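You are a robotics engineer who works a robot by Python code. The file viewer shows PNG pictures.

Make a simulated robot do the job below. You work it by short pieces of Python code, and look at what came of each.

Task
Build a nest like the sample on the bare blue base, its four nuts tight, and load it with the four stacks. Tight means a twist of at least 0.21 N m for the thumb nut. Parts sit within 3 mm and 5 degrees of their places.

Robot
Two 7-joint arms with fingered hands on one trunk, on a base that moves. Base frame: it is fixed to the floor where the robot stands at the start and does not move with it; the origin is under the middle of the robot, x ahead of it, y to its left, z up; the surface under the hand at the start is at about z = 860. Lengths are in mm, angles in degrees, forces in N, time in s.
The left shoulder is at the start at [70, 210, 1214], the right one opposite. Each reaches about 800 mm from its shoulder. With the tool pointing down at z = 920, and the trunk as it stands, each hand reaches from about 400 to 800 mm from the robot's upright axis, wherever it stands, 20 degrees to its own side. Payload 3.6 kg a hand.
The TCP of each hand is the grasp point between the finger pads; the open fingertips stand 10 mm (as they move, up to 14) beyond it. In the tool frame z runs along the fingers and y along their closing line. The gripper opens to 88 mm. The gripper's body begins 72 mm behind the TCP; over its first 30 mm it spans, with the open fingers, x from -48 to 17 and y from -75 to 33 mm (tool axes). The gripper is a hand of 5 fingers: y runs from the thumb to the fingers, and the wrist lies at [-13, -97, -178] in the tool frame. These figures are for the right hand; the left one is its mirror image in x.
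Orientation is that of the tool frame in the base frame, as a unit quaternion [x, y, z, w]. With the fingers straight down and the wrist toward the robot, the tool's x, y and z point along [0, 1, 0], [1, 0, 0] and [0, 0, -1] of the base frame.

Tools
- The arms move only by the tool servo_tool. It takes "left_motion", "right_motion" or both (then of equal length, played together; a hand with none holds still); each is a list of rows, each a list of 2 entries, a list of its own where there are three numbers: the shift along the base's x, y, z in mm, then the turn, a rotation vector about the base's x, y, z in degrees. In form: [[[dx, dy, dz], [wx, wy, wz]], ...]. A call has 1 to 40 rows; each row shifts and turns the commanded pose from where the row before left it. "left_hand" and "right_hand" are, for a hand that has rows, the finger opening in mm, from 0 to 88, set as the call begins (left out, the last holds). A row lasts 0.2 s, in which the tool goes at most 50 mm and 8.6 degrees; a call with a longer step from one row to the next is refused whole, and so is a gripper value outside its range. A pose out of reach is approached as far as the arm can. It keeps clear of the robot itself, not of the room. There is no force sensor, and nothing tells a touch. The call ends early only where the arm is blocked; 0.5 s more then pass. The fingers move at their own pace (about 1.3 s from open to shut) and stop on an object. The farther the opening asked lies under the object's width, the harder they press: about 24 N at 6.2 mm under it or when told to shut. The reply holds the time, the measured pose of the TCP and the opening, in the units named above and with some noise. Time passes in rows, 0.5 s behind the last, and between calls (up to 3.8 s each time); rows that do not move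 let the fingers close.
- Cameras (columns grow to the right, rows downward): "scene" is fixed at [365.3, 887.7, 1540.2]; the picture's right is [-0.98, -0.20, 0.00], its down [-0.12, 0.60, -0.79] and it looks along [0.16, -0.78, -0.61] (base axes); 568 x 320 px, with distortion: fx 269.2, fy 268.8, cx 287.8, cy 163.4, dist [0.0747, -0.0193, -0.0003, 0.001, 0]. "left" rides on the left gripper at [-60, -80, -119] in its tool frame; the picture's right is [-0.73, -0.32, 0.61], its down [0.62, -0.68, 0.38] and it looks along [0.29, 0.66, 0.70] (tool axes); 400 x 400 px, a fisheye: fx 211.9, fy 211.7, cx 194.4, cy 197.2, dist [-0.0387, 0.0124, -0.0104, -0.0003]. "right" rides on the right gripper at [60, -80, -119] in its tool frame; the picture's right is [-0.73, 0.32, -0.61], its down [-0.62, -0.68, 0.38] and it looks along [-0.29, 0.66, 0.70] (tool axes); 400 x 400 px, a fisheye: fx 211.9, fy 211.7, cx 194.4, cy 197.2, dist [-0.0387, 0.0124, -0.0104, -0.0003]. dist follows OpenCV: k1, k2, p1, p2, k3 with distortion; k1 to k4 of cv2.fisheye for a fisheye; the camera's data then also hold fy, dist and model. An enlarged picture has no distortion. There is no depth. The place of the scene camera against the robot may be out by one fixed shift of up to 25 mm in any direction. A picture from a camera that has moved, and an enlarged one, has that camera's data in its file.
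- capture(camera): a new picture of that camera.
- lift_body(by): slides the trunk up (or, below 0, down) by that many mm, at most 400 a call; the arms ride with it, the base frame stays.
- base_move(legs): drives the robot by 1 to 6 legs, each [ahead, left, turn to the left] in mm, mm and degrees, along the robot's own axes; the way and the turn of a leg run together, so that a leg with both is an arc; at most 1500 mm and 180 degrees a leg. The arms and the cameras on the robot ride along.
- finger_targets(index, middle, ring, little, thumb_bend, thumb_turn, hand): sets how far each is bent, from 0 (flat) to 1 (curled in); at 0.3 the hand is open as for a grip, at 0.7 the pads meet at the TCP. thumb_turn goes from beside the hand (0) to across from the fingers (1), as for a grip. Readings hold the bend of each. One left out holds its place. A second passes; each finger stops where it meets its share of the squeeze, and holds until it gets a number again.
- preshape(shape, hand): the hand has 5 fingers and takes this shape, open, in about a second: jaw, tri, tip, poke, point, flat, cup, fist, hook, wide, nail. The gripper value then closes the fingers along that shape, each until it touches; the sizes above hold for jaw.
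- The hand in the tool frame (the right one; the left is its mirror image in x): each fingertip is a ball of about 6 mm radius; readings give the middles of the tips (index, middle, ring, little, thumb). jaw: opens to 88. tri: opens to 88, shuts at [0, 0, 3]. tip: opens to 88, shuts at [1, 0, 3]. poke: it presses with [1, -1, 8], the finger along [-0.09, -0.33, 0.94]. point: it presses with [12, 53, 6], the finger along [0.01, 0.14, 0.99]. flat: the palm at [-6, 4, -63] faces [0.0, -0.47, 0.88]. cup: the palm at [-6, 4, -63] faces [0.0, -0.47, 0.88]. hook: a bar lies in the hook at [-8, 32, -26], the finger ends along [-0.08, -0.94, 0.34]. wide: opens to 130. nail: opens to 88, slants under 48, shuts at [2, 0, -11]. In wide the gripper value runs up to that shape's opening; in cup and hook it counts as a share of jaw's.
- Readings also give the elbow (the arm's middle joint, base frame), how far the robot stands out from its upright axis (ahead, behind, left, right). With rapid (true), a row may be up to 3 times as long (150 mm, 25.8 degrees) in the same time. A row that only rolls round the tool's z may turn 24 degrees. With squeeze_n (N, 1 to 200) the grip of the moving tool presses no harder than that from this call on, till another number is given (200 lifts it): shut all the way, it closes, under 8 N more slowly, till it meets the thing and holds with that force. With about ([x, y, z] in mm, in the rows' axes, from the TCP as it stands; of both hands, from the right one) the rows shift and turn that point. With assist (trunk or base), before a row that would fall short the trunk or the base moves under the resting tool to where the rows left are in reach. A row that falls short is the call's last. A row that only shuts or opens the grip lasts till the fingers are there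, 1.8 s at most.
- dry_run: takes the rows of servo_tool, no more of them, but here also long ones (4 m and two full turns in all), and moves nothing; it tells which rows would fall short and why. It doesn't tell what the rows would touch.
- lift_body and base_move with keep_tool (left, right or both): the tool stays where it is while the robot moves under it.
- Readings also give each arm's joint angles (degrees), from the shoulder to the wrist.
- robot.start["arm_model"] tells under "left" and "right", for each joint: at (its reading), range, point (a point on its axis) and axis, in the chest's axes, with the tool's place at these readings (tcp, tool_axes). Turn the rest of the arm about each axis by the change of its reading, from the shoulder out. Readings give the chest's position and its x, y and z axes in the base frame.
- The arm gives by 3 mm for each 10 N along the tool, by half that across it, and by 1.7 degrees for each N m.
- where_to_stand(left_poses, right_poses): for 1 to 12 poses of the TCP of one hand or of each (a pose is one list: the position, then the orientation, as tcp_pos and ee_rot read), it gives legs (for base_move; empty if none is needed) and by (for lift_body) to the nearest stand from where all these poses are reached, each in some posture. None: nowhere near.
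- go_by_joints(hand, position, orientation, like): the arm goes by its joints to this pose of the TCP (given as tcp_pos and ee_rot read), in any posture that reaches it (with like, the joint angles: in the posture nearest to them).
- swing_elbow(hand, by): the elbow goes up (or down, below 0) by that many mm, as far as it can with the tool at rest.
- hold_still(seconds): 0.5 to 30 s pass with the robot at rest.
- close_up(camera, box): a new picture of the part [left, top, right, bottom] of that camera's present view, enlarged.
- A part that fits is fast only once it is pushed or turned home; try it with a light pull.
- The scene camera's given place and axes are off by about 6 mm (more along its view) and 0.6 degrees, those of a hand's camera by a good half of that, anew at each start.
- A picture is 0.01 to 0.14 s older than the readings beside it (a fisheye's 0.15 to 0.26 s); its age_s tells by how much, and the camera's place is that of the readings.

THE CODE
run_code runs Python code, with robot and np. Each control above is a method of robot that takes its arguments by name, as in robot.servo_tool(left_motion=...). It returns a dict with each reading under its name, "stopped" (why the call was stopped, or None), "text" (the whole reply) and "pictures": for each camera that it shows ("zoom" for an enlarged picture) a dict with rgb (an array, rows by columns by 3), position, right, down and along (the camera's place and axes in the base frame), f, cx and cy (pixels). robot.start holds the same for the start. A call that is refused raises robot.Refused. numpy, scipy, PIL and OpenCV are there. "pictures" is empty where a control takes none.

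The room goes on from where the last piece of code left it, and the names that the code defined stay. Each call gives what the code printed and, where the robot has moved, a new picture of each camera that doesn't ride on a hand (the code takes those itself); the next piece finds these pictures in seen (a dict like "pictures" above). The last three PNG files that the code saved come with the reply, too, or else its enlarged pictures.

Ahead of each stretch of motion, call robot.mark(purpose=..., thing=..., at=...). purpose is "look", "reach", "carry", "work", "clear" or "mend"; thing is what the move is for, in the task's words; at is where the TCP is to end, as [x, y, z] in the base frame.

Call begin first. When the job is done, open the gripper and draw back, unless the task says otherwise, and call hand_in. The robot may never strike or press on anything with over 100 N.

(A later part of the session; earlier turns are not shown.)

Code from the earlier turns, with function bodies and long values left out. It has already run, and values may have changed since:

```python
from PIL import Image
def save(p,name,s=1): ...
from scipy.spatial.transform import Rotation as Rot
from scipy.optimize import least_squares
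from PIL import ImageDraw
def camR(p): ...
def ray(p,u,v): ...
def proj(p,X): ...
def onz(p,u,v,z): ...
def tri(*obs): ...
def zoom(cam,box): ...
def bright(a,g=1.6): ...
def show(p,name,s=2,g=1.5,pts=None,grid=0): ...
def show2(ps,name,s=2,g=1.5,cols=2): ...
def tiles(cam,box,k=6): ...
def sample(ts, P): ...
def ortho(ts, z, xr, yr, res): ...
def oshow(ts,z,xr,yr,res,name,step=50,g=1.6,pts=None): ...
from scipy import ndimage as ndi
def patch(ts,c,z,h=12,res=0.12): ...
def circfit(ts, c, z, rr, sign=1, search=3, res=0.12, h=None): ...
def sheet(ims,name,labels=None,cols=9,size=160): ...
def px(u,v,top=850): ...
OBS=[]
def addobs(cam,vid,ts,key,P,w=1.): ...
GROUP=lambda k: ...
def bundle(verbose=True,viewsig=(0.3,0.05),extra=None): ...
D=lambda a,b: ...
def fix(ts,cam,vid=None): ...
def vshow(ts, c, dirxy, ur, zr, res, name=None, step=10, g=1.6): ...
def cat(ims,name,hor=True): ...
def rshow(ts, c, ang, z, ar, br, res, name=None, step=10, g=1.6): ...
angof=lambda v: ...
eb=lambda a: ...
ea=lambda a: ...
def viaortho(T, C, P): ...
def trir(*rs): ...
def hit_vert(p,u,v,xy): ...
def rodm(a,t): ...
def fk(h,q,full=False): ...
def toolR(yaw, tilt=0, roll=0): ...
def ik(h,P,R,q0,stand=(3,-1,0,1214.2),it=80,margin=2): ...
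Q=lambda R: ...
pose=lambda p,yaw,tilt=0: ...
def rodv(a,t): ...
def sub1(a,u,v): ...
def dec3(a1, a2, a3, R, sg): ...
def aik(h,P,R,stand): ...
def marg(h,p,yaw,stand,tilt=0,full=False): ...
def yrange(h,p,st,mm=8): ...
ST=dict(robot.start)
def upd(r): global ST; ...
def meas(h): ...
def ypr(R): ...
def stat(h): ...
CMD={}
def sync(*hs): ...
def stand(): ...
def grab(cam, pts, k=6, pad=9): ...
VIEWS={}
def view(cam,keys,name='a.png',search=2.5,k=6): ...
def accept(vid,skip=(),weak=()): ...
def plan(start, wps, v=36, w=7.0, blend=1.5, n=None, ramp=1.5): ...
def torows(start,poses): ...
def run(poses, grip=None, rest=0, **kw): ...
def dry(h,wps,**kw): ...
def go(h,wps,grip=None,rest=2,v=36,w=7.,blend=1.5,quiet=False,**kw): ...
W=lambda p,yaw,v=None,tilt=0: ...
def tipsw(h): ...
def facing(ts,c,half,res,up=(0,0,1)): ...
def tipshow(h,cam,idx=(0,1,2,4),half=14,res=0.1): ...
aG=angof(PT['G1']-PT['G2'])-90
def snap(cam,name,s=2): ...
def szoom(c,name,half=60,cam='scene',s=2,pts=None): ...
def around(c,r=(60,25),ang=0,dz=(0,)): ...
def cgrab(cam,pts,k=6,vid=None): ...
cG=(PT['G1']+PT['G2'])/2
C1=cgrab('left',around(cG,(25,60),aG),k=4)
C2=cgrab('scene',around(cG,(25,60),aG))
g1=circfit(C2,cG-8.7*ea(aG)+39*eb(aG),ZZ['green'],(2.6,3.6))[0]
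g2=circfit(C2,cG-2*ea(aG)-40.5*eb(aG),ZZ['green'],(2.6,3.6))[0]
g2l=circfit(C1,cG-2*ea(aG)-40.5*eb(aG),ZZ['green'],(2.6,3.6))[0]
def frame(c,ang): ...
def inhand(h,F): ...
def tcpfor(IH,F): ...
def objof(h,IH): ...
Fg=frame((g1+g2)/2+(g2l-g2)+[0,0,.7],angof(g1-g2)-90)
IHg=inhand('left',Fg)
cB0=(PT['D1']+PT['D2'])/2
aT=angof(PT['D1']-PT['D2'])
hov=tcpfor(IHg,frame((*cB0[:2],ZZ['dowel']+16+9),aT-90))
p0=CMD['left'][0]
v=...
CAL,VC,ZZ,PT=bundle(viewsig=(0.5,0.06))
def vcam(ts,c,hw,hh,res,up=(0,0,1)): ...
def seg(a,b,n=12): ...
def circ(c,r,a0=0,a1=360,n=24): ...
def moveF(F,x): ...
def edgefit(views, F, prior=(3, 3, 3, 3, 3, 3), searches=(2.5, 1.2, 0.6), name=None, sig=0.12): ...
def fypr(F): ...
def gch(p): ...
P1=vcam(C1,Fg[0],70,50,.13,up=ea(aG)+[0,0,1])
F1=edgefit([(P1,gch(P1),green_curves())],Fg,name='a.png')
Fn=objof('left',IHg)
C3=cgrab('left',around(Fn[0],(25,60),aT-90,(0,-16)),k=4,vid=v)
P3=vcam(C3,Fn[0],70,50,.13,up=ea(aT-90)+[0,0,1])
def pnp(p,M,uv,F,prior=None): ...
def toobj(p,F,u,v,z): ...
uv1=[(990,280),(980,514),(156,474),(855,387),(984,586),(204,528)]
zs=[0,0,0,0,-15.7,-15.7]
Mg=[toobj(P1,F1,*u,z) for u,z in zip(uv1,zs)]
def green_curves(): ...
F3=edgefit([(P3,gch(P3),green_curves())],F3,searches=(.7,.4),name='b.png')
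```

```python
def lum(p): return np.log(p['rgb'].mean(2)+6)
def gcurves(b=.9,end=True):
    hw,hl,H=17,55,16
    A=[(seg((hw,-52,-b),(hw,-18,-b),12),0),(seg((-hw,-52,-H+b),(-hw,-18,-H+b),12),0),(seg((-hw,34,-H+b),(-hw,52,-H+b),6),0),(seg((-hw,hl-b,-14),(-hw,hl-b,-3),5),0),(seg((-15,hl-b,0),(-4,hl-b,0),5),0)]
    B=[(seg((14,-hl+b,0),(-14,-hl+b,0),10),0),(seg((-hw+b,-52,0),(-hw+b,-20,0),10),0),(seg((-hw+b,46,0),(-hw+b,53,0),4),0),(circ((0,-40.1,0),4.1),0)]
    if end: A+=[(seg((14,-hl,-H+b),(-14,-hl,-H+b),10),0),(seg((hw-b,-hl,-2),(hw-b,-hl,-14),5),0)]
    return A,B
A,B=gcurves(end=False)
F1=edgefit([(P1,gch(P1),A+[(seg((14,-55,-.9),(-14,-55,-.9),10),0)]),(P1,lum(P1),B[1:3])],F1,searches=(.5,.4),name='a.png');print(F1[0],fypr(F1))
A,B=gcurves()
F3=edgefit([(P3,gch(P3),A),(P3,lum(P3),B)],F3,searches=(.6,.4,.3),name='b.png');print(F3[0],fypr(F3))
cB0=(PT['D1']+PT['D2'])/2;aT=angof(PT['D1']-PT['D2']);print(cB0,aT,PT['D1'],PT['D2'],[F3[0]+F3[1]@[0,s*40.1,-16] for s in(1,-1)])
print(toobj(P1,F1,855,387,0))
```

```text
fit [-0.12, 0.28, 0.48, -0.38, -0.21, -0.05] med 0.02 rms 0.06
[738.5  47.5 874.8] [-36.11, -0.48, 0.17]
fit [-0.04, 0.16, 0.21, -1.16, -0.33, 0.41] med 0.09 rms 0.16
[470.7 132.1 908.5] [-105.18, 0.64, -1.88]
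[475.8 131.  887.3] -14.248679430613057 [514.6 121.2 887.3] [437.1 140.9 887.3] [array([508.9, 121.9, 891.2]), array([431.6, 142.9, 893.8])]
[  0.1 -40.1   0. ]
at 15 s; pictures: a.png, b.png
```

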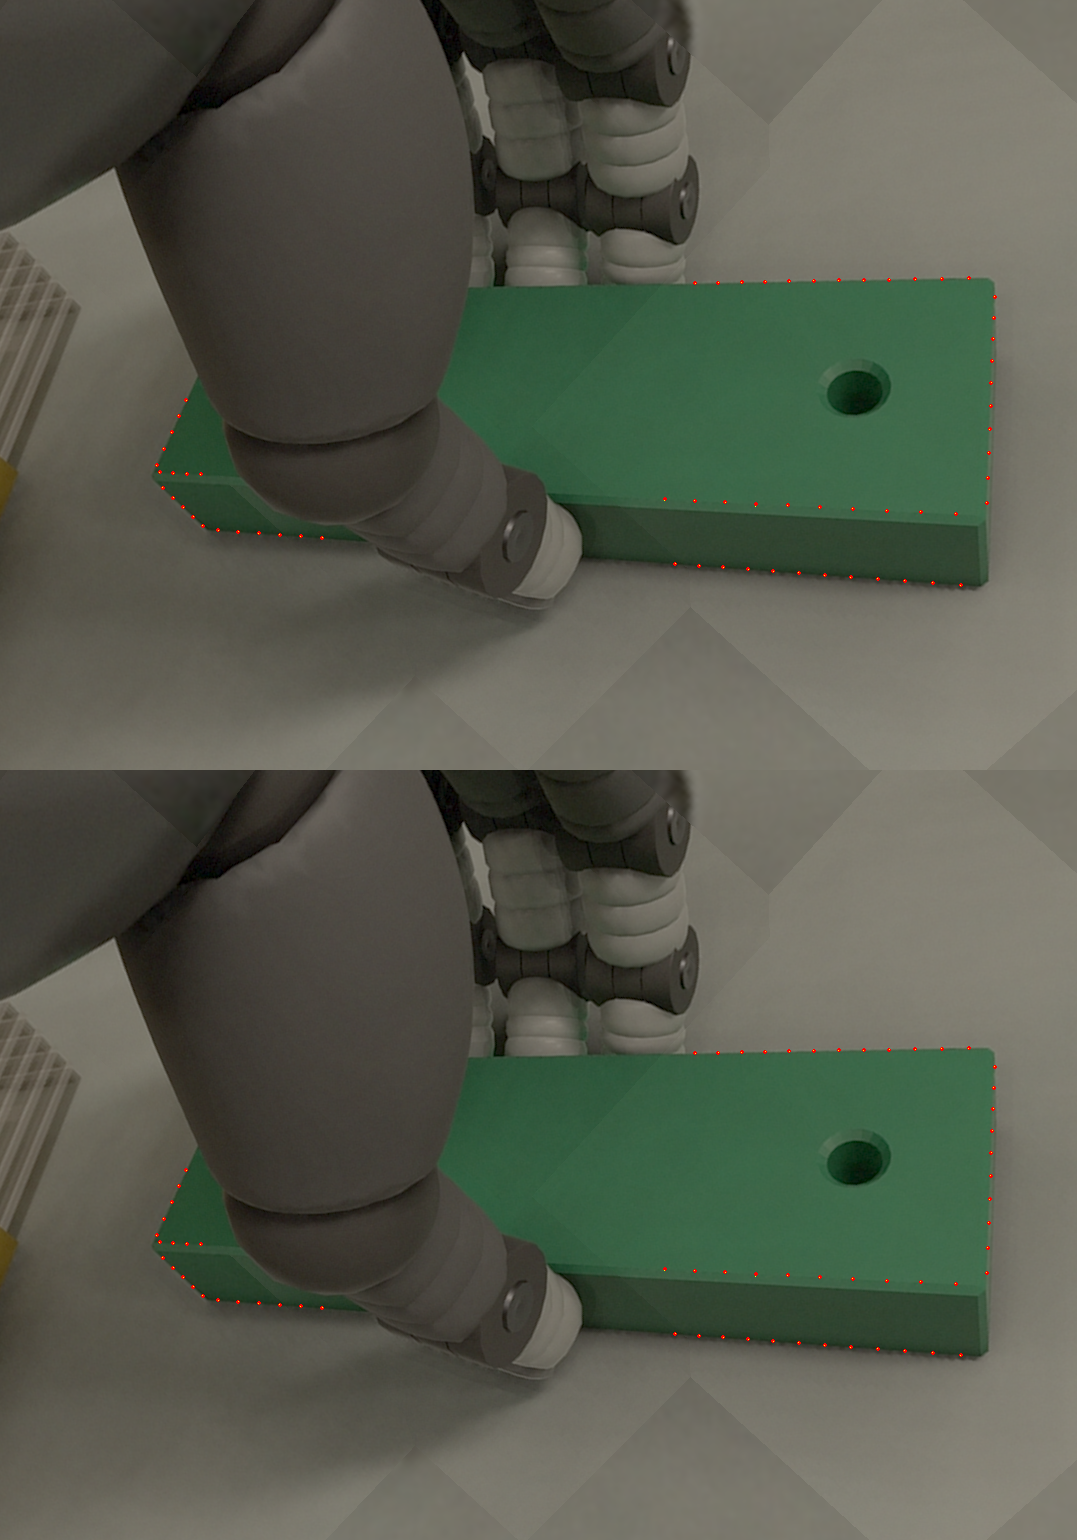

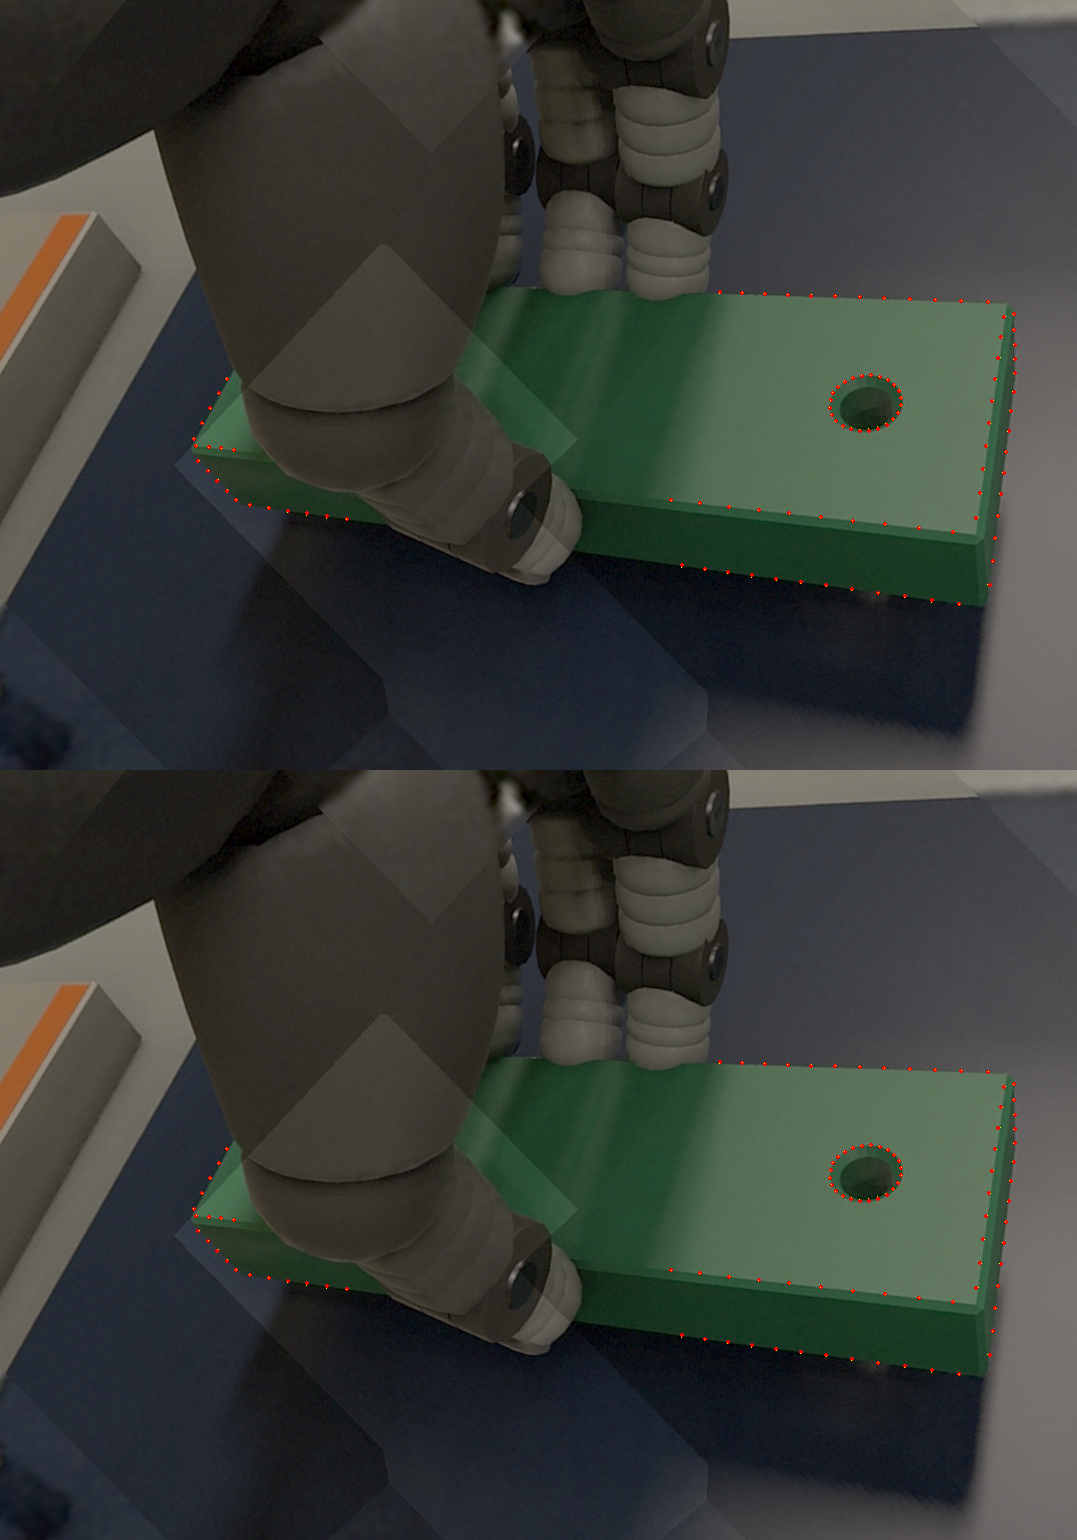

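```python
def gcurves(b=.9):
    hw,hl,H=17,55,16
    A=[(seg((hw,-52,-b),(hw,-18,-b),12),1),(seg((-hw,-52,-H+b),(-hw,-18,-H+b),12),-1),(seg((-hw,34,-H+b),(-hw,52,-H+b),6),-1),(seg((-hw,hl-b,-14),(-hw,hl-b,-3),5),-1),(seg((-15,hl-b,0),(-4,hl-b,0),5),-1),(seg((14,-hl,-H+b),(-14,-hl,-H+b),10),-1),(seg((hw-b,-hl,-2),(hw-b,-hl,-14),5),-1)]
    B=[(seg((14,-hl+b,0),(-14,-hl+b,0),10),-1),(seg((-hw+b,-52,0),(-hw+b,-20,0),10),-1),(seg((-hw+b,46,0),(-hw+b,53,0),4),-1),(circ((0,-40.1,0),4.1),0)]
    return A,B
A,B=gcurves()
F3=edgefit([(P3,gch(P3),A),(P3,lum(P3),B)],F3,searches=(1.,.8,.5,.4),name='b.png');print(F3[0],fypr(F3))
print(PT['D1'],PT['D2'],[F3[0]+F3[1]@[0,s*40.1,-16] for s in(1,-1)])
```

```text
fit [-0.0, -0.02, -0.01, -0.02, -0.01, 0.02] med 0.07 rms 0.13
[470.7 132.1 908.5] [-105.16, 0.62, -1.86]
[514.6 121.2 887.3] [437.1 140.9 887.3] [array([508.9, 121.9, 891.2]), array([431.6, 142.9, 893.8])]
at 15 s; pictures: b.png
```

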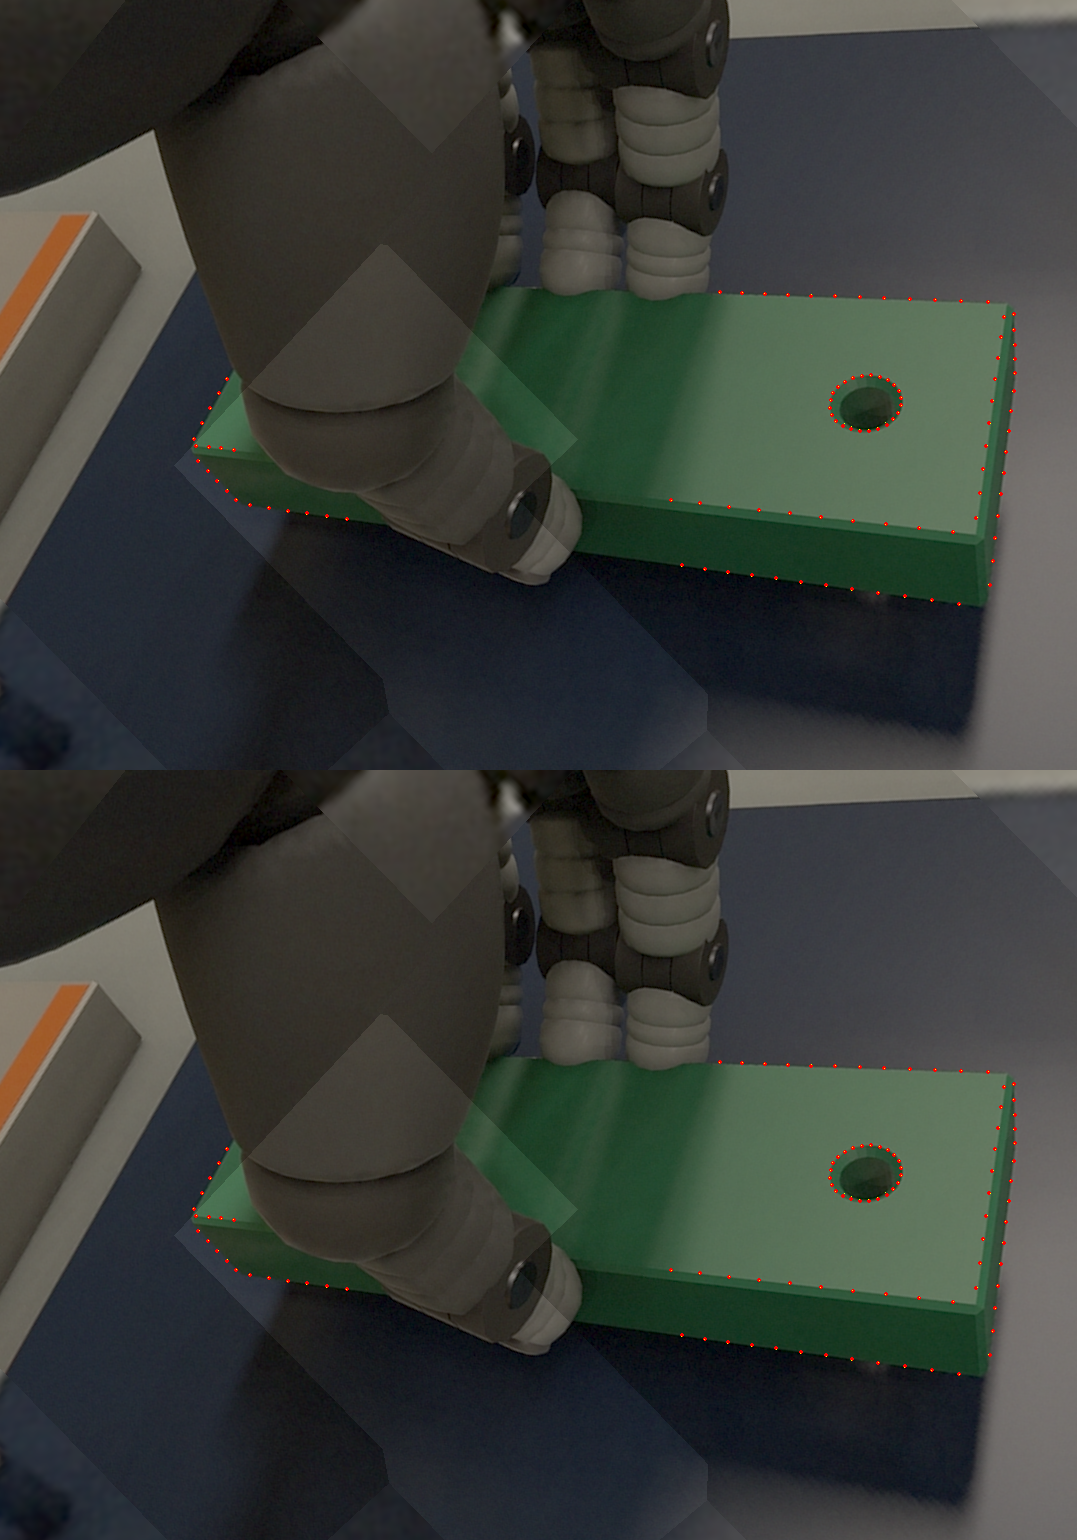

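```python
IHg=inhand('left',F3);sync('left')
tg=tcpfor(IHg,frame((*cB0[:2],ZZ['dowel']+16+2.5),aT-90))
go('left',[(tg[0],tg[1],4)],rest=3,w=3)
v=view('left',['K1','K3','K4','T1','T3','T4','A4','A5','A6','B1','B2'],'a.png',search=2);accept(v,weak=('B1','B2','A4','A5','A6','T1'))
CAL,VC,ZZ,PT=bundle(viewsig=(0.5,0.06));print(np.round(VC[v],2))
Fn=objof('left',IHg);C3=cgrab('left',around(Fn[0],(25,60),aT-90,(0,-16)),k=4,vid=v)
P3=vcam(C3,Fn[0],70,35,.13,up=ea(aT-90)+[0,0,1])
F3=edgefit([(P3,gch(P3),A),(P3,lum(P3),B)],Fn,searches=(1.2,.8,.5,.4),name='b.png');print(F3[0],fypr(F3))
print(PT['D1'],PT['D2'],[F3[0]+F3[1]@[0,s*40.1,-16] for s in(1,-1)])
```

```text
left t 16.7 tcp [472.5 129.3 909. ] ypr [-108.3    0.4    2. ] cmd [473.  131.5 907.3] [-107.9    0.7    1.9] gap 22.6 q [77.0, 65.3, -99.8, 117.3, 105.1, -46.3, -56.4] elb [379.6, 468.0, 1177.0]
L8 ['K1', 'K3', 'K4', 'T1', 'T3', 'T4', 'A4', 'A5', 'A6', 'B1', 'B2']
scene [3.67, -5.12, -6.45, 0.27, 0.39, -0.19] sd [1.87, 2.25, 1.94, 0.08, 0.11, 0.08]
left [1.73, -2.92, -1.3, 0.18, -0.01, 0.24] sd [1.29, 0.87, 1.43, 0.08, 0.08, 0.09]
right [-0.37, -0.53, 0.62, -0.11, -0.15, -0.0] sd [1.63, 1.34, 1.68, 0.13, 0.14, 0.12]
{'bar': np.float64(878.0), 'base': np.float64(877.4), 'dowel': np.float64(887.7), 'green': np.float64(874.3), 'nut': np.float64(875.6), 'stud': np.float64(909.0)} sdz 2.07
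rms 0.21 [('L0', 'T1', np.float64(1.23)), ('S0', 'K2', np.float64(0.91)), ('S0', 'N4', np.float64(0.72)), ('L0', 'N3', np.float64(0.48)), ('L3', 'N3', np.float64(0.38)), ('S0', 'N2', np.float64(0.36))]
[ 0.4 -0.3 -0.9 -0.   0.  -0. ]
fit [0.11, 1.38, -0.31, -0.2, 0.29, 1.25] med 0.08 rms 0.15
[475.5 130.2 907.3] [-103.44, 0.09, -0.11]
[514.5 120.8 887.7] [437.1 140.5 887.7] [array([514.5, 120.9, 891.2]), array([436.4, 139.5, 891.3])]
at 17 s; pictures: scene, a.png, b.png
```

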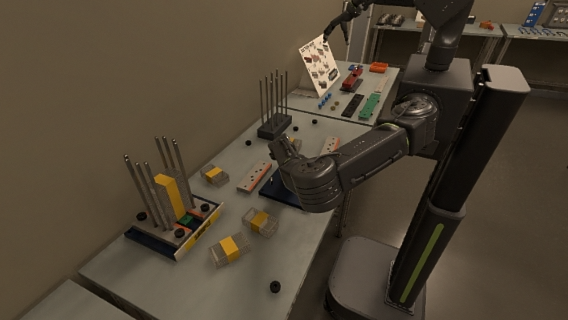

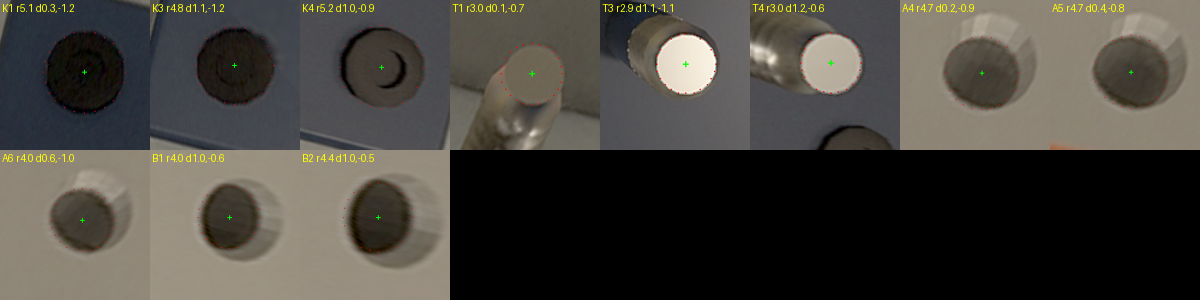

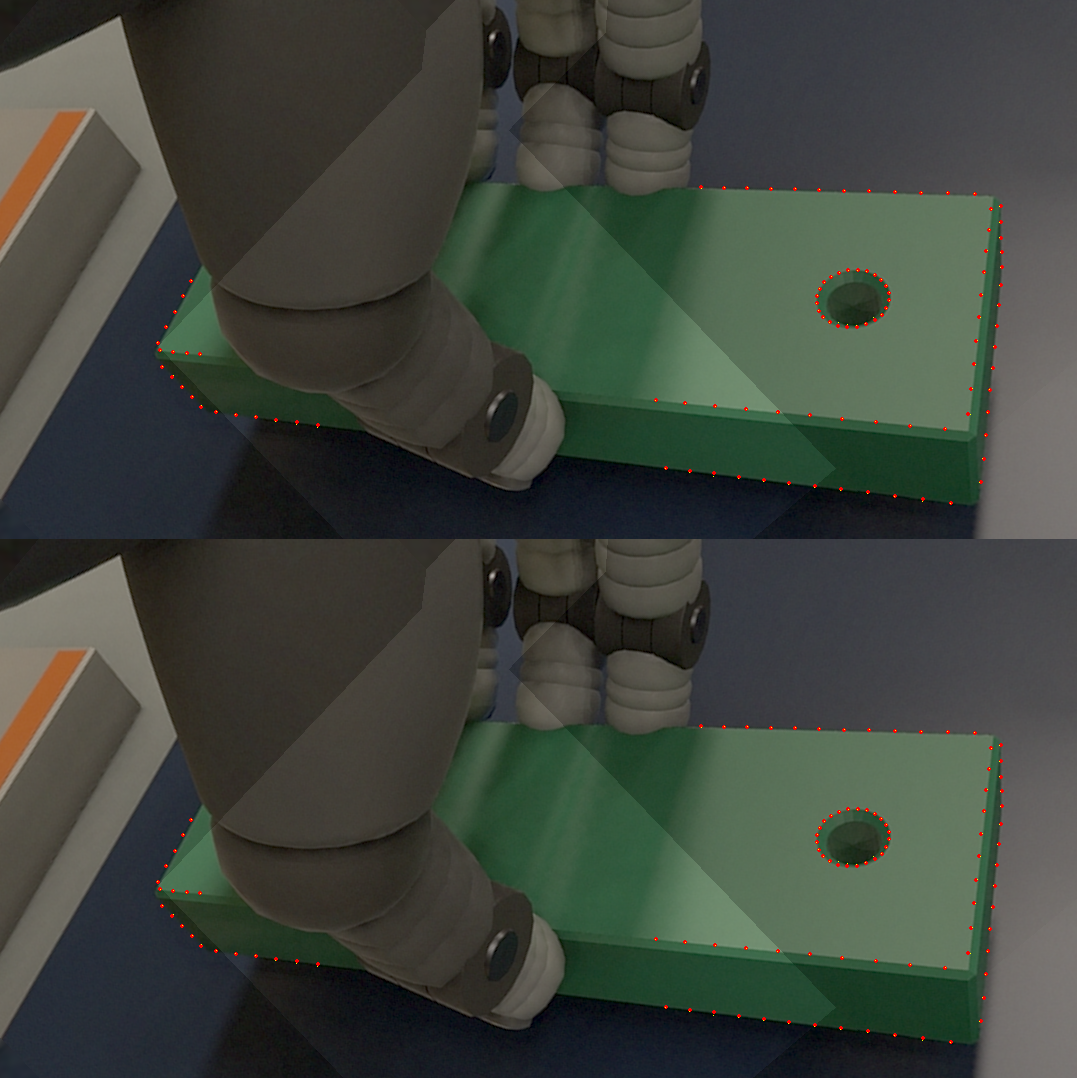

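```python
def delta(h,Fnow,Ftgt):
    # commanded pose that takes the object from Fnow to Ftgt
    p,R=CMD[h];D=Ftgt[1]@Fnow[1].T;return (Ftgt[0]+D@(p-Fnow[0]),D@R)
cB0=(PT['D1']+PT['D2'])/2;aT=angof(PT['D1']-PT['D2'])
sync('left');IHg=inhand('left',F3)
t1=delta('left',F3,frame((*cB0[:2],ZZ['dowel']+16+1.5),aT-90));t2=(t1[0]-[0,0,10],t1[1])
go('left',[(t1[0],t1[1],2),(t2[0],t2[1],3)],rest=2,w=2,blend=.5)
def regview(cam,keys,weak=(),name='a.png',search=2.5):
    global CAL,VC,ZZ,PT
    v=view(cam,keys,name,search=search);accept(v,weak=weak);CAL,VC,ZZ,PT=bundle(False,viewsig=(0.9,0.1));print(v,np.round(VC[v],2));return v
v=regview('left',['K1','K3','K4','T1','T3','T4','A4','A6','B1'],weak=('B1','A4','A6','T1'))
Fn=objof('left',IHg);C3=cgrab('left',around(Fn[0],(25,60),aT-90,(0,-16)),k=4,vid=v)
P3=vcam(C3,Fn[0],70,35,.13,up=ea(aT-90)+[0,0,1])
F3=edgefit([(P3,gch(P3),A),(P3,lum(P3),B)],Fn,searches=(1.5,1.2,.8,.5,.4),name='b.png');print(F3[0],fypr(F3))
print(PT['D1'],PT['D2'],[F3[0]+F3[1]@[0,s*40.1,-16] for s in(1,-1)],ZZ['base'])
```

```text
left t 18.4 tcp [473.6 130.4 898. ] ypr [-108.8    0.5    2.4] cmd [472.8 129.8 896.9] [-109.1    0.4    2.1] gap 22.8 q [75.4, 64.8, -100.0, 116.0, 104.9, -45.2, -58.5] elb [380.6, 466.3, 1171.1]
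L9 ['K1', 'K3', 'K4', 'T1', 'T3', 'T4', 'A4', 'A6', 'B1']
L9 [ 0.1 -0.9 -0.  -0.   0.  -0. ]
fit [-0.08, 0.16, -0.66, -2.71, 1.7, -0.27] med 0.12 rms 0.21
[476.5 131.4 895.6] [-104.15, -3.15, -0.74]
[514.7 120.7 887.5] [437.3 140.4 887.5] [array([515. , 120.8, 879.1]), array([437.2, 140.4, 880.2])] 877.2561160240292
at 18 s; pictures: scene, a.png, b.png
```

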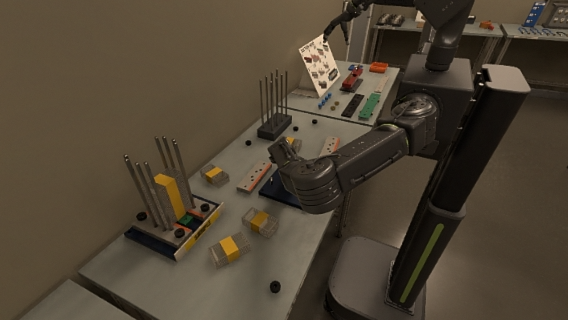

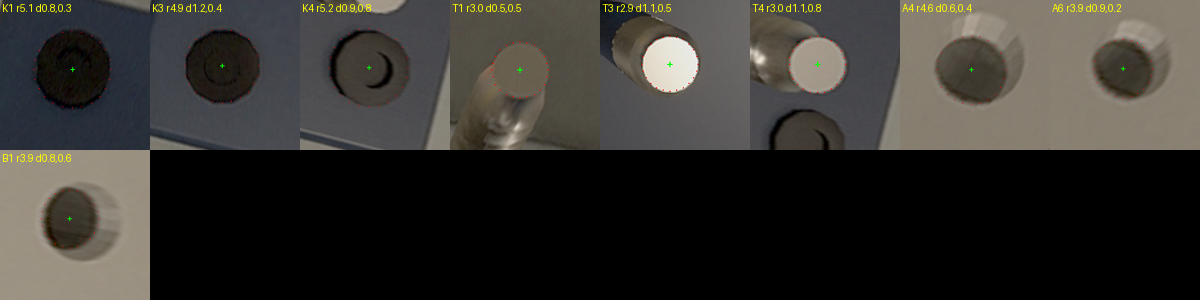

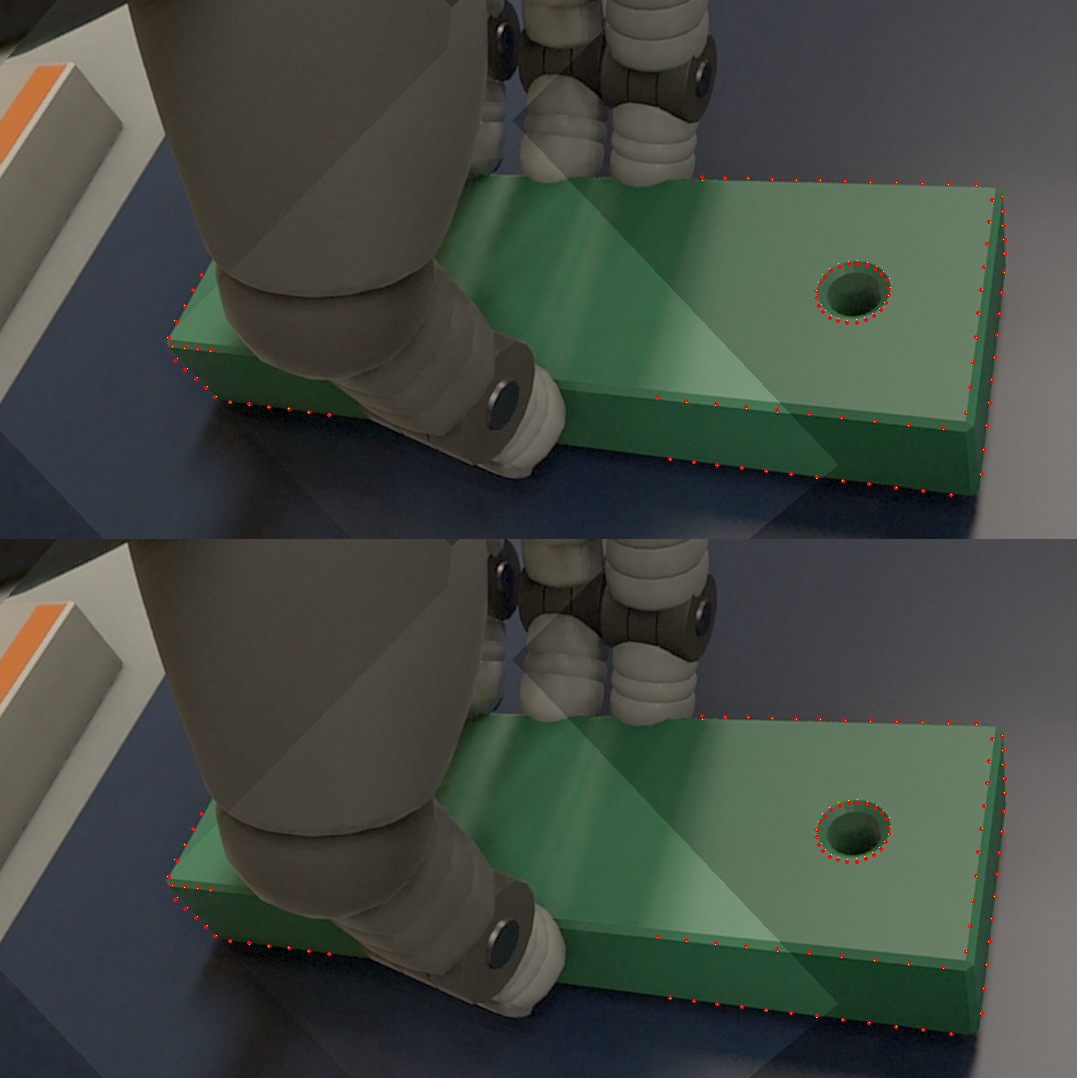

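```python
robot.mark(purpose='work',thing='green block',at=[473,130,892])
p,R=CMD['left'];go('left',[(p-[0,0,7],R,3)],rest=2,blend=.5)
v=regview('left',['K1','K3','K4','T1','T3','T4','A4','A6','B1'],weak=('B1','A4','A6','T1'))
cB0=(PT['D1']+PT['D2'])/2;aT=angof(PT['D1']-PT['D2'])
Fn=frame((*cB0[:2],ZZ['base']+16),aT-90);C3=cgrab('left',around(Fn[0],(25,60),aT-90,(0,-16)),k=4,vid=v)
P3=vcam(C3,Fn[0],70,35,.13,up=ea(aT-90)+[0,0,1])
F3=edgefit([(P3,gch(P3),A),(P3,lum(P3),B)],Fn,searches=(1.,.6,.5,.4),name='b.png');print(F3[0],fypr(F3))
print(PT['D1'],PT['D2'],[F3[0]+F3[1]@[0,s*40.1,-16] for s in(1,-1)],ZZ['base'])
```

```text
left t 19.4 tcp [473.8 129.6 894.6] ypr [-108.8    0.5    2.6] cmd [472.8 129.8 889.9] [-109.1    0.4    2.1] gap 23.2 q [74.8, 64.5, -99.9, 115.4, 104.9, -44.8, -59.0] elb [382.5, 467.0, 1170.0]
L10 ['K1', 'K3', 'K4', 'T1', 'T3', 'T4', 'A4', 'A6', 'B1']
L10 [-0.3 -0.3  0.4 -0.   0.   0.1]
fit [0.3, 0.44, 0.28, -0.39, 0.29, -0.15] med 0.08 rms 0.14
[476.4 131.1 893.5] [-104.4, -0.45, -0.19]
[514.8 120.8 887.5] [437.4 140.5 887.5] [array([515.2, 121. , 877.3]), array([437.5, 141. , 877.6])] 877.188085330333
at 19 s; pictures: scene, a.png, b.png
```

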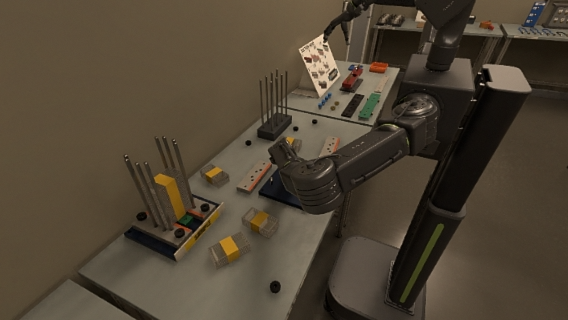

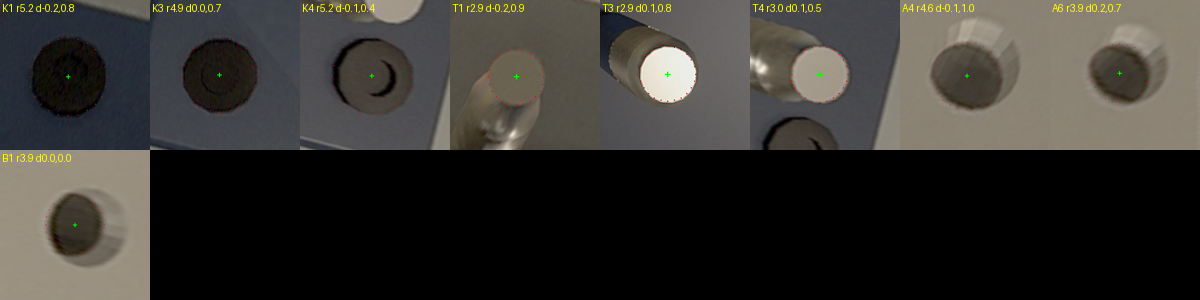

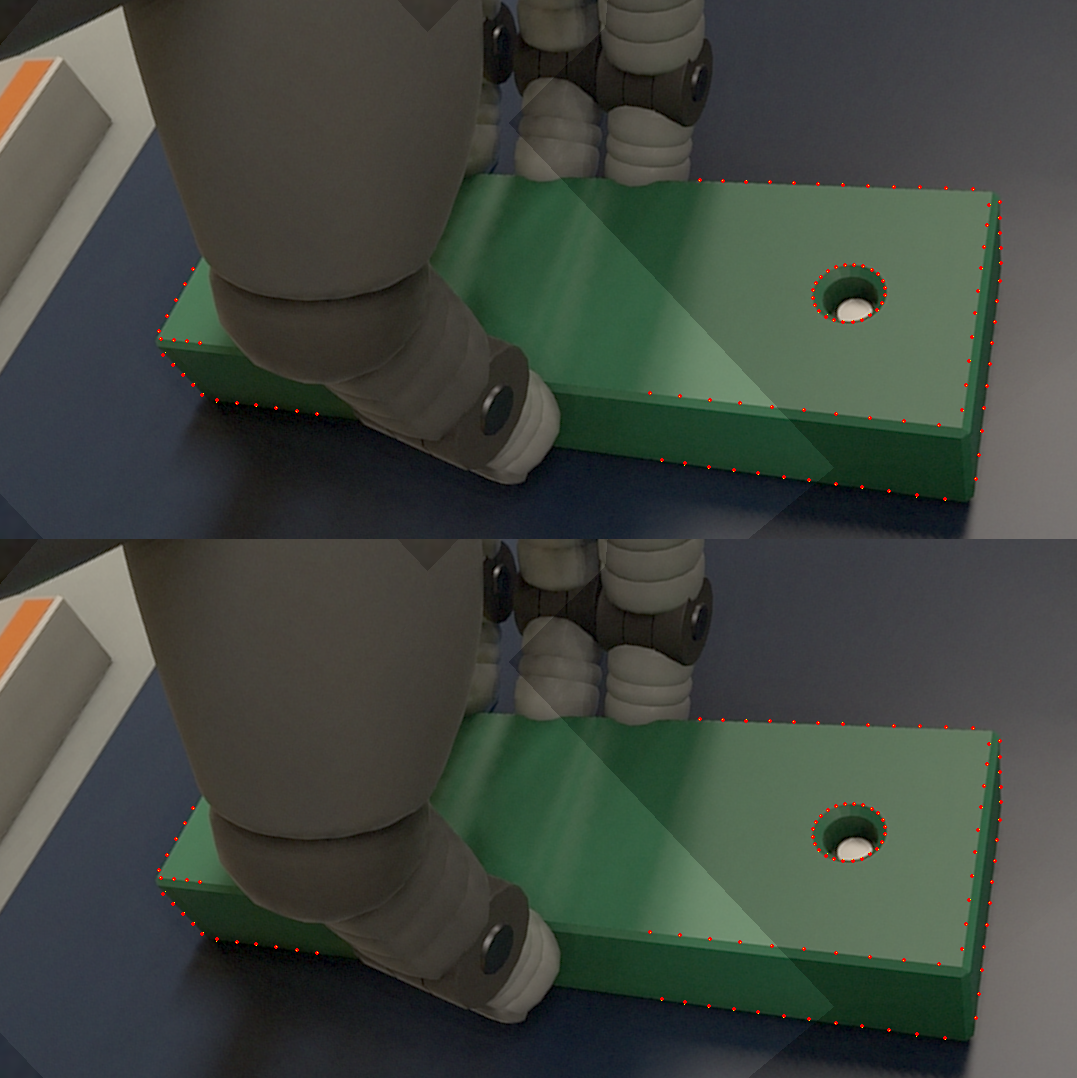

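```python
cA=(PT['A1']+PT['A6'])/2;aA=angof(PT['A1']-PT['A6'])-90;print(cA,aA)
pA=np.array([*cA[:2],ZZ['bar']+.7-20+13.5])-3*eb(aA)
d=dry('left',[W(CMD['left'][0]+[0,0,60],-105),W(pA+[0,0,70],aA),W(pA,aA),W(pA+[0,0,80],aA),W((462,77,950),-104),W((462,77,900),-104)])
robot.mark(purpose='clear',thing='green block',at=[473,130,940])
p,R=CMD['left']
run({'left':[(p+[0,0,2],R),(p+[0,0,4],R),(p+[0,0,5],R)]},{'left':72})
robot.mark(purpose='reach',thing='grey bar',at=pA.round(0).tolist())
go('left',[(p+[0,0,50],R,20),W(pA+[-10,0,70],aA-4),W(pA+[0,0,45],aA,20)],rest=3)
v=regview('left',['A1','A2','A3','A4','A5','A6','N2','K2','T2'],name='a.png',search=3)
snap('left','b.png');z=szoom([*cB0[:2],885],'c.png',70)
```

```text
[638.  124.4 877.8] -12.180247246616275
36 every row is in reach
left fingertips at the last pose, as now bent (base frame): [[455.0, 61.0, 896.0], [468.0, 58.0, 896.0], [482.0, 56.0, 899.0], [495.0, 55.0, 909.0], [469.0, 100.0, 897.0]]
left t 25.2 tcp [641.  122.4 917.2] ypr [-11.9   0.2   0.3] cmd [637.4 121.4 917. ] [-12.2  -0.    0. ] gap 71.8 q [77.3, 51.8, -95.8, 107.0, 41.3, -61.5, 72.0] elb [427.2, 411.5, 1161.1]
L11 ['A1', 'A2', 'A3', 'A4', 'A5', 'A6', 'N2', 'K2', 'T2']
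L11 [ 0.3  0.6 -0.1  0.   0.1 -0. ]
at 25 s; pictures: scene, a.png, b.png, c.png
```

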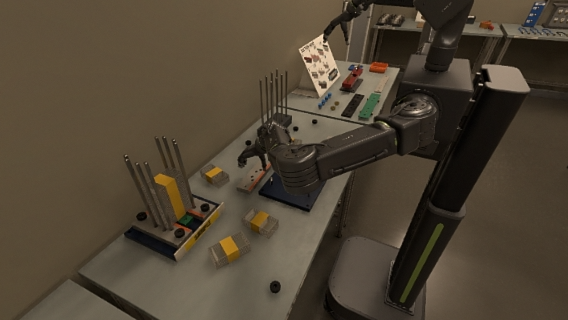

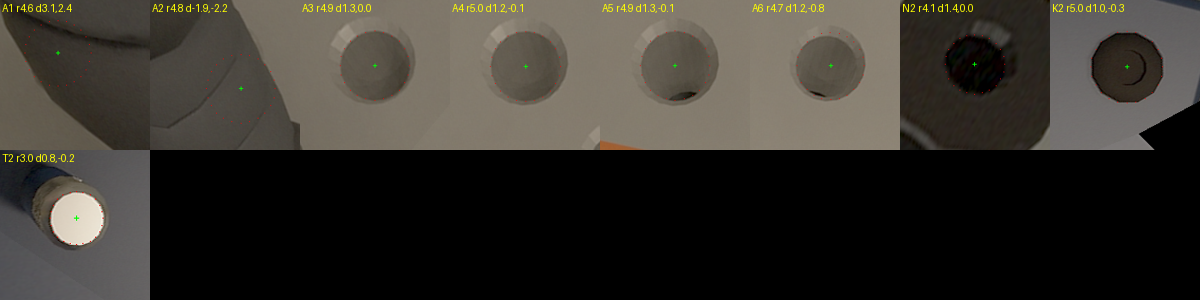

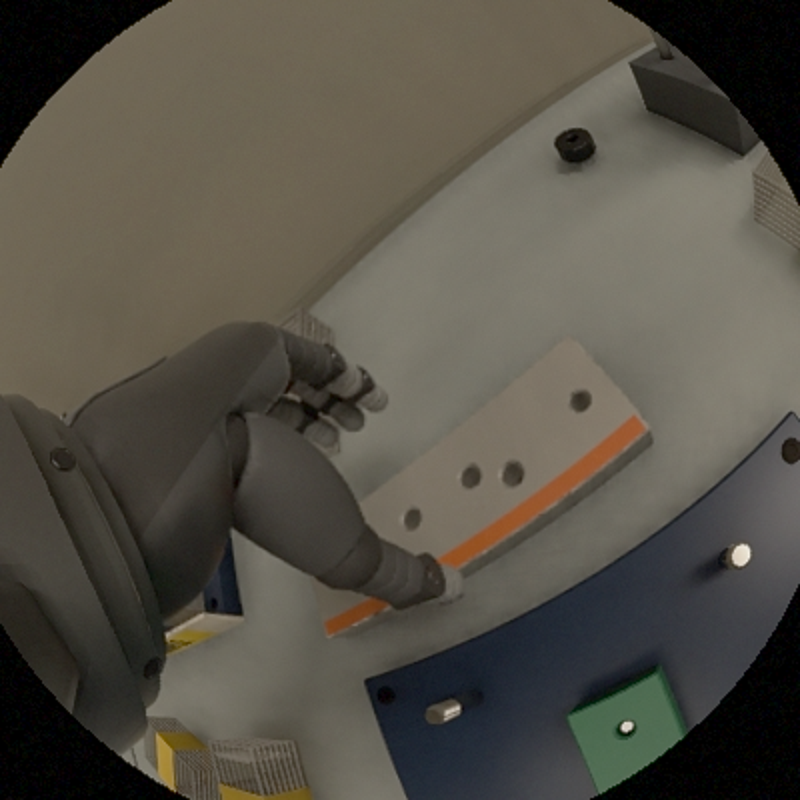

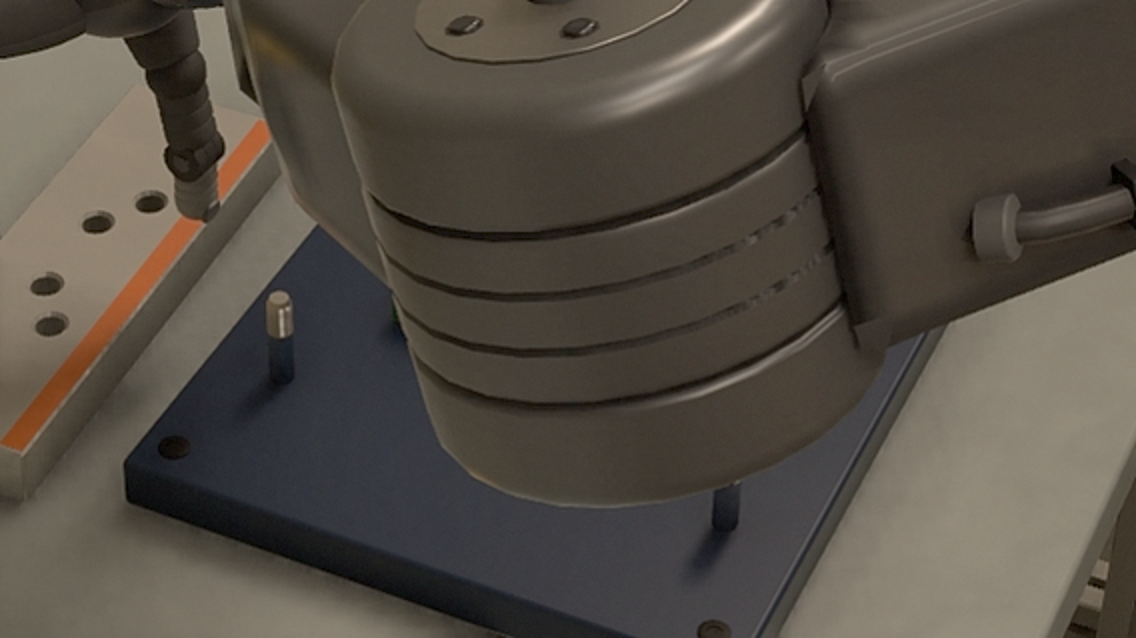

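```python
OBS[:]=[o for o in OBS if not(o[1]=='L11' and o[5] in('A1','A2','A6')) and (o[1],o[5]) not in[('L0','T1'),('S0','K2')]]
CAL,VC,ZZ,PT=bundle(True,viewsig=(0.9,0.1))
def regview(cam,keys,weak=(),name='a.png',search=3,tol=.9):
    global CAL,VC,ZZ,PT
    v=view(cam,keys,name,search=search);f=VIEWS[v]['found'];d={k:(f[k]-PT[k])[:2] for k in f};D=np.array(list(d.values()))
    c=D[np.argmax([(np.linalg.norm(D-x,axis=1)<tol).sum()-.01*np.linalg.norm(D-x,axis=1).clip(0,tol).sum() for x in D])];c=D[np.linalg.norm(D-c,axis=1)<tol].mean(0)
    skip=[k for k in d if np.linalg.norm(d[k]-c)>tol];accept(v,skip=skip,weak=weak);CAL,VC,ZZ,PT=bundle(False,viewsig=(0.9,0.1));print(v,'skip',skip,np.round(VC[v],2).tolist());return v
cA=(PT['A1']+PT['A6'])/2;aA=angof(PT['A1']-PT['A6'])-90
FA=frame(cA+[0,0,.8],aA);CA=cgrab('left',around(FA[0],(35,95),aA,(0,-20)),k=4,vid='L11')
rshow(CA,cA,aA,FA[0][2],(-40,40),(-100,100),0.13,'a.png')
for k in range(1,7): print(k,np.round(FA[1].T@(PT['A%d'%k]-FA[0]),2).tolist())
cB=(PT['B1']+PT['B6'])/2;aB=angof(PT['B1']-PT['B6'])-90;FB=frame(cB+[0,0,.8],aB)
for k in range(1,7): print(k,np.round(FB[1].T@(PT['B%d'%k]-FB[0]),2).tolist())
cB0=(PT['T1']+PT['T2']+PT['T3']+PT['T4'])/4;aT=angof(PT['T1']+PT['T2']-PT['T3']-PT['T4']);FT=frame(cB0,aT);print(cB0,aT)
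for k in('T1','T2','T3','T4','D1','D2','K1','K2','K3','K4'): print(k,np.round(FT[1].T@(PT[k]-FT[0]),2).tolist())
```

```text
scene [3.39, -5.25, -6.79, 0.26, 0.37, -0.19] sd [2.16, 2.23, 2.26, 0.08, 0.12, 0.09]
left [1.54, -2.81, -1.02, 0.15, -0.0, 0.23] sd [1.34, 0.89, 1.43, 0.1, 0.09, 0.11]
right [-0.5, -0.81, 0.78, -0.09, -0.12, 0.0] sd [1.72, 1.5, 1.74, 0.14, 0.14, 0.13]
{'bar': np.float64(877.8), 'base': np.float64(877.2), 'dowel': np.float64(887.5), 'green': np.float64(874.1), 'nut': np.float64(875.4), 'stud': np.float64(908.9)} sdz 2.1
rms 0.15 [('S0', 'N4', np.float64(0.68)), ('L0', 'N3', np.float64(0.47)), ('S0', 'N2', np.float64(0.4)), ('L3', 'N3', np.float64(0.38)), ('L3', 'D2', np.float64(0.34)), ('L7', 'B6', np.float64(0.32))]
1 [0.0, 73.99, -0.8]
2 [-7.1, 33.51, -0.8]
3 [3.91, 17.0, -0.8]
4 [3.92, -16.99, -0.8]
5 [-7.08, -33.48, -0.8]
6 [-0.0, -73.99, -0.8]
1 [0.0, 73.88, -0.8]
2 [-7.02, 33.32, -0.8]
3 [4.07, 16.82, -0.8]
4 [4.07, -17.17, -0.8]
5 [-6.91, -33.66, -0.8]
6 [0.0, -73.88, -0.8]
[476.3 130.8 908.9] -14.245759367850406
T1 [73.96, 55.06, 0.0]
T2 [74.03, -55.06, 0.0]
T3 [-73.98, 54.99, 0.0]
T4 [-74.02, -54.99, 0.0]
D1 [39.93, -0.05, -21.41]
D2 [-39.99, -0.05, -21.41]
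K1 [87.9, 97.86, -31.67]
K2 [87.93, -98.16, -31.67]
K3 [-87.97, 97.88, -31.67]
K4 [-87.99, -98.09, -31.67]
at 25 s; pictures: a.png
```

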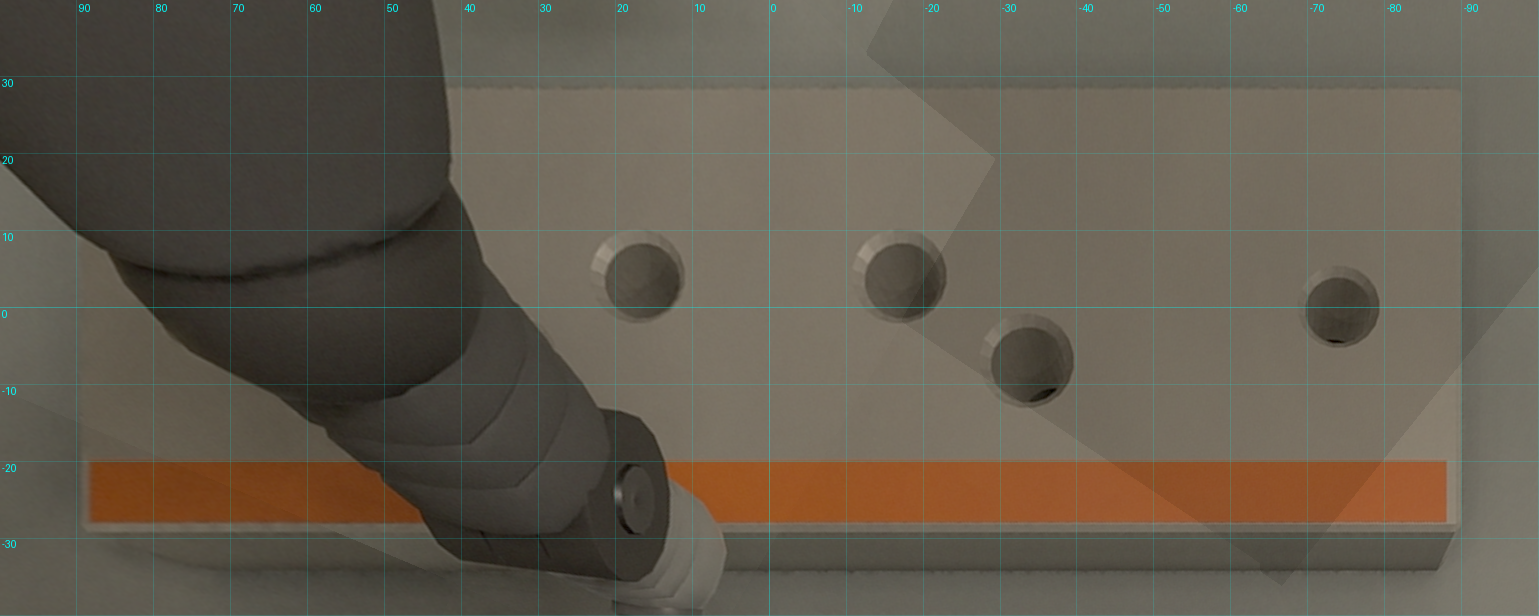

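```python
def truepose(vid):
    V=VIEWS[vid];p,Rt=V['tool'];t=V['raw'][0];R=camR(t);c=VC[vid];Qw=Rot.from_rotvec(R.T@np.radians(c[3:])).as_matrix();o=np.array(t['position'])
    return (o+R.T@c[:3]+Qw@(p-o),Qw@Rt)
ZT=ZZ['bar']+.8-20;print(ZT)
CMD['left']=truepose('L11');print(CMD['left'][0])
pA=np.array([*cA[:2],ZT+13])-3*eb(aA)+0*ea(aA)
go('left',[W(pA+[0,0,25],aA,16),W(pA,aA,12)],rest=1,blend=1)
print(ST['left_fingertips'])
go('left',[W(pA,aA)],grip=0,rest=0,squeeze_n=200)
upd(robot.hold_still(seconds=0.5));print(ST['left_fingertips'],ST['left_bend'],ST['left_finger_gap'])
snap('left','a.png')
robot.mark(purpose='carry',thing='grey bar',at=[462,77,900])
go('left',[W(pA+[0,0,14],aA,6)],rest=2,blend=1);print(ST['left_fingertips'],ST['left_bend'])
snap('left','b.png');z=szoom(pA,'c.png',70)
```

```text
858.6141778468852
[640.3 122.5 916.9]
left t 26.7 tcp [636.6 120.8 871.1] ypr [-12.   -0.3  -0. ] cmd [637.6 121.6 871.6] [-12.2  -0.    0. ] gap 71.8 q [71.9, 49.8, -96.5, 103.2, 36.4, -57.9, 74.3] elb [425.0, 406.3, 1142.2]
[[-4.5, 41.8, 3.6], [8.9, 41.7, 3.8], [23.0, 41.5, 0.1], [36.0, 41.2, -12.6], [0.4, -43.1, 2.4]]
left t 28.7 tcp [637.4 121.3 872.5] ypr [-12.1  -0.2   0.1] cmd [637.6 121.6 871.6] [-12.2  -0.    0. ] gap 41.2 q [71.9, 49.7, -96.5, 103.1, 36.4, -57.9, 74.2] elb [425.0, 406.3, 1142.2]
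[[-3.0, 30.7, 3.2], [10.0, 31.4, 3.7], [23.0, 30.3, 0.1], [35.7, 31.7, -10.3], [-1.3, -28.2, 3.3]] [0.48, 0.48, 0.48, 0.49, 0.55, 1.0] 39.8
left t 31.0 tcp [637.5 119.7 885. ] ypr [-12.   -0.3   0.1] cmd [637.6 121.6 885.6] [-12.2  -0.    0. ] gap 39.3 q [73.0, 50.4, -95.7, 104.5, 37.9, -59.3, 73.4] elb [423.9, 406.6, 1146.2]
[[-3.0, 30.7, 3.2], [9.7, 30.1, 4.4], [23.0, 30.1, 0.8], [36.2, 27.9, -10.5], [-1.3, -28.2, 3.3]] [0.48, 0.48, 0.49, 0.52, 0.55, 1.0]
at 31 s; pictures: scene, a.png, b.png, c.png
```

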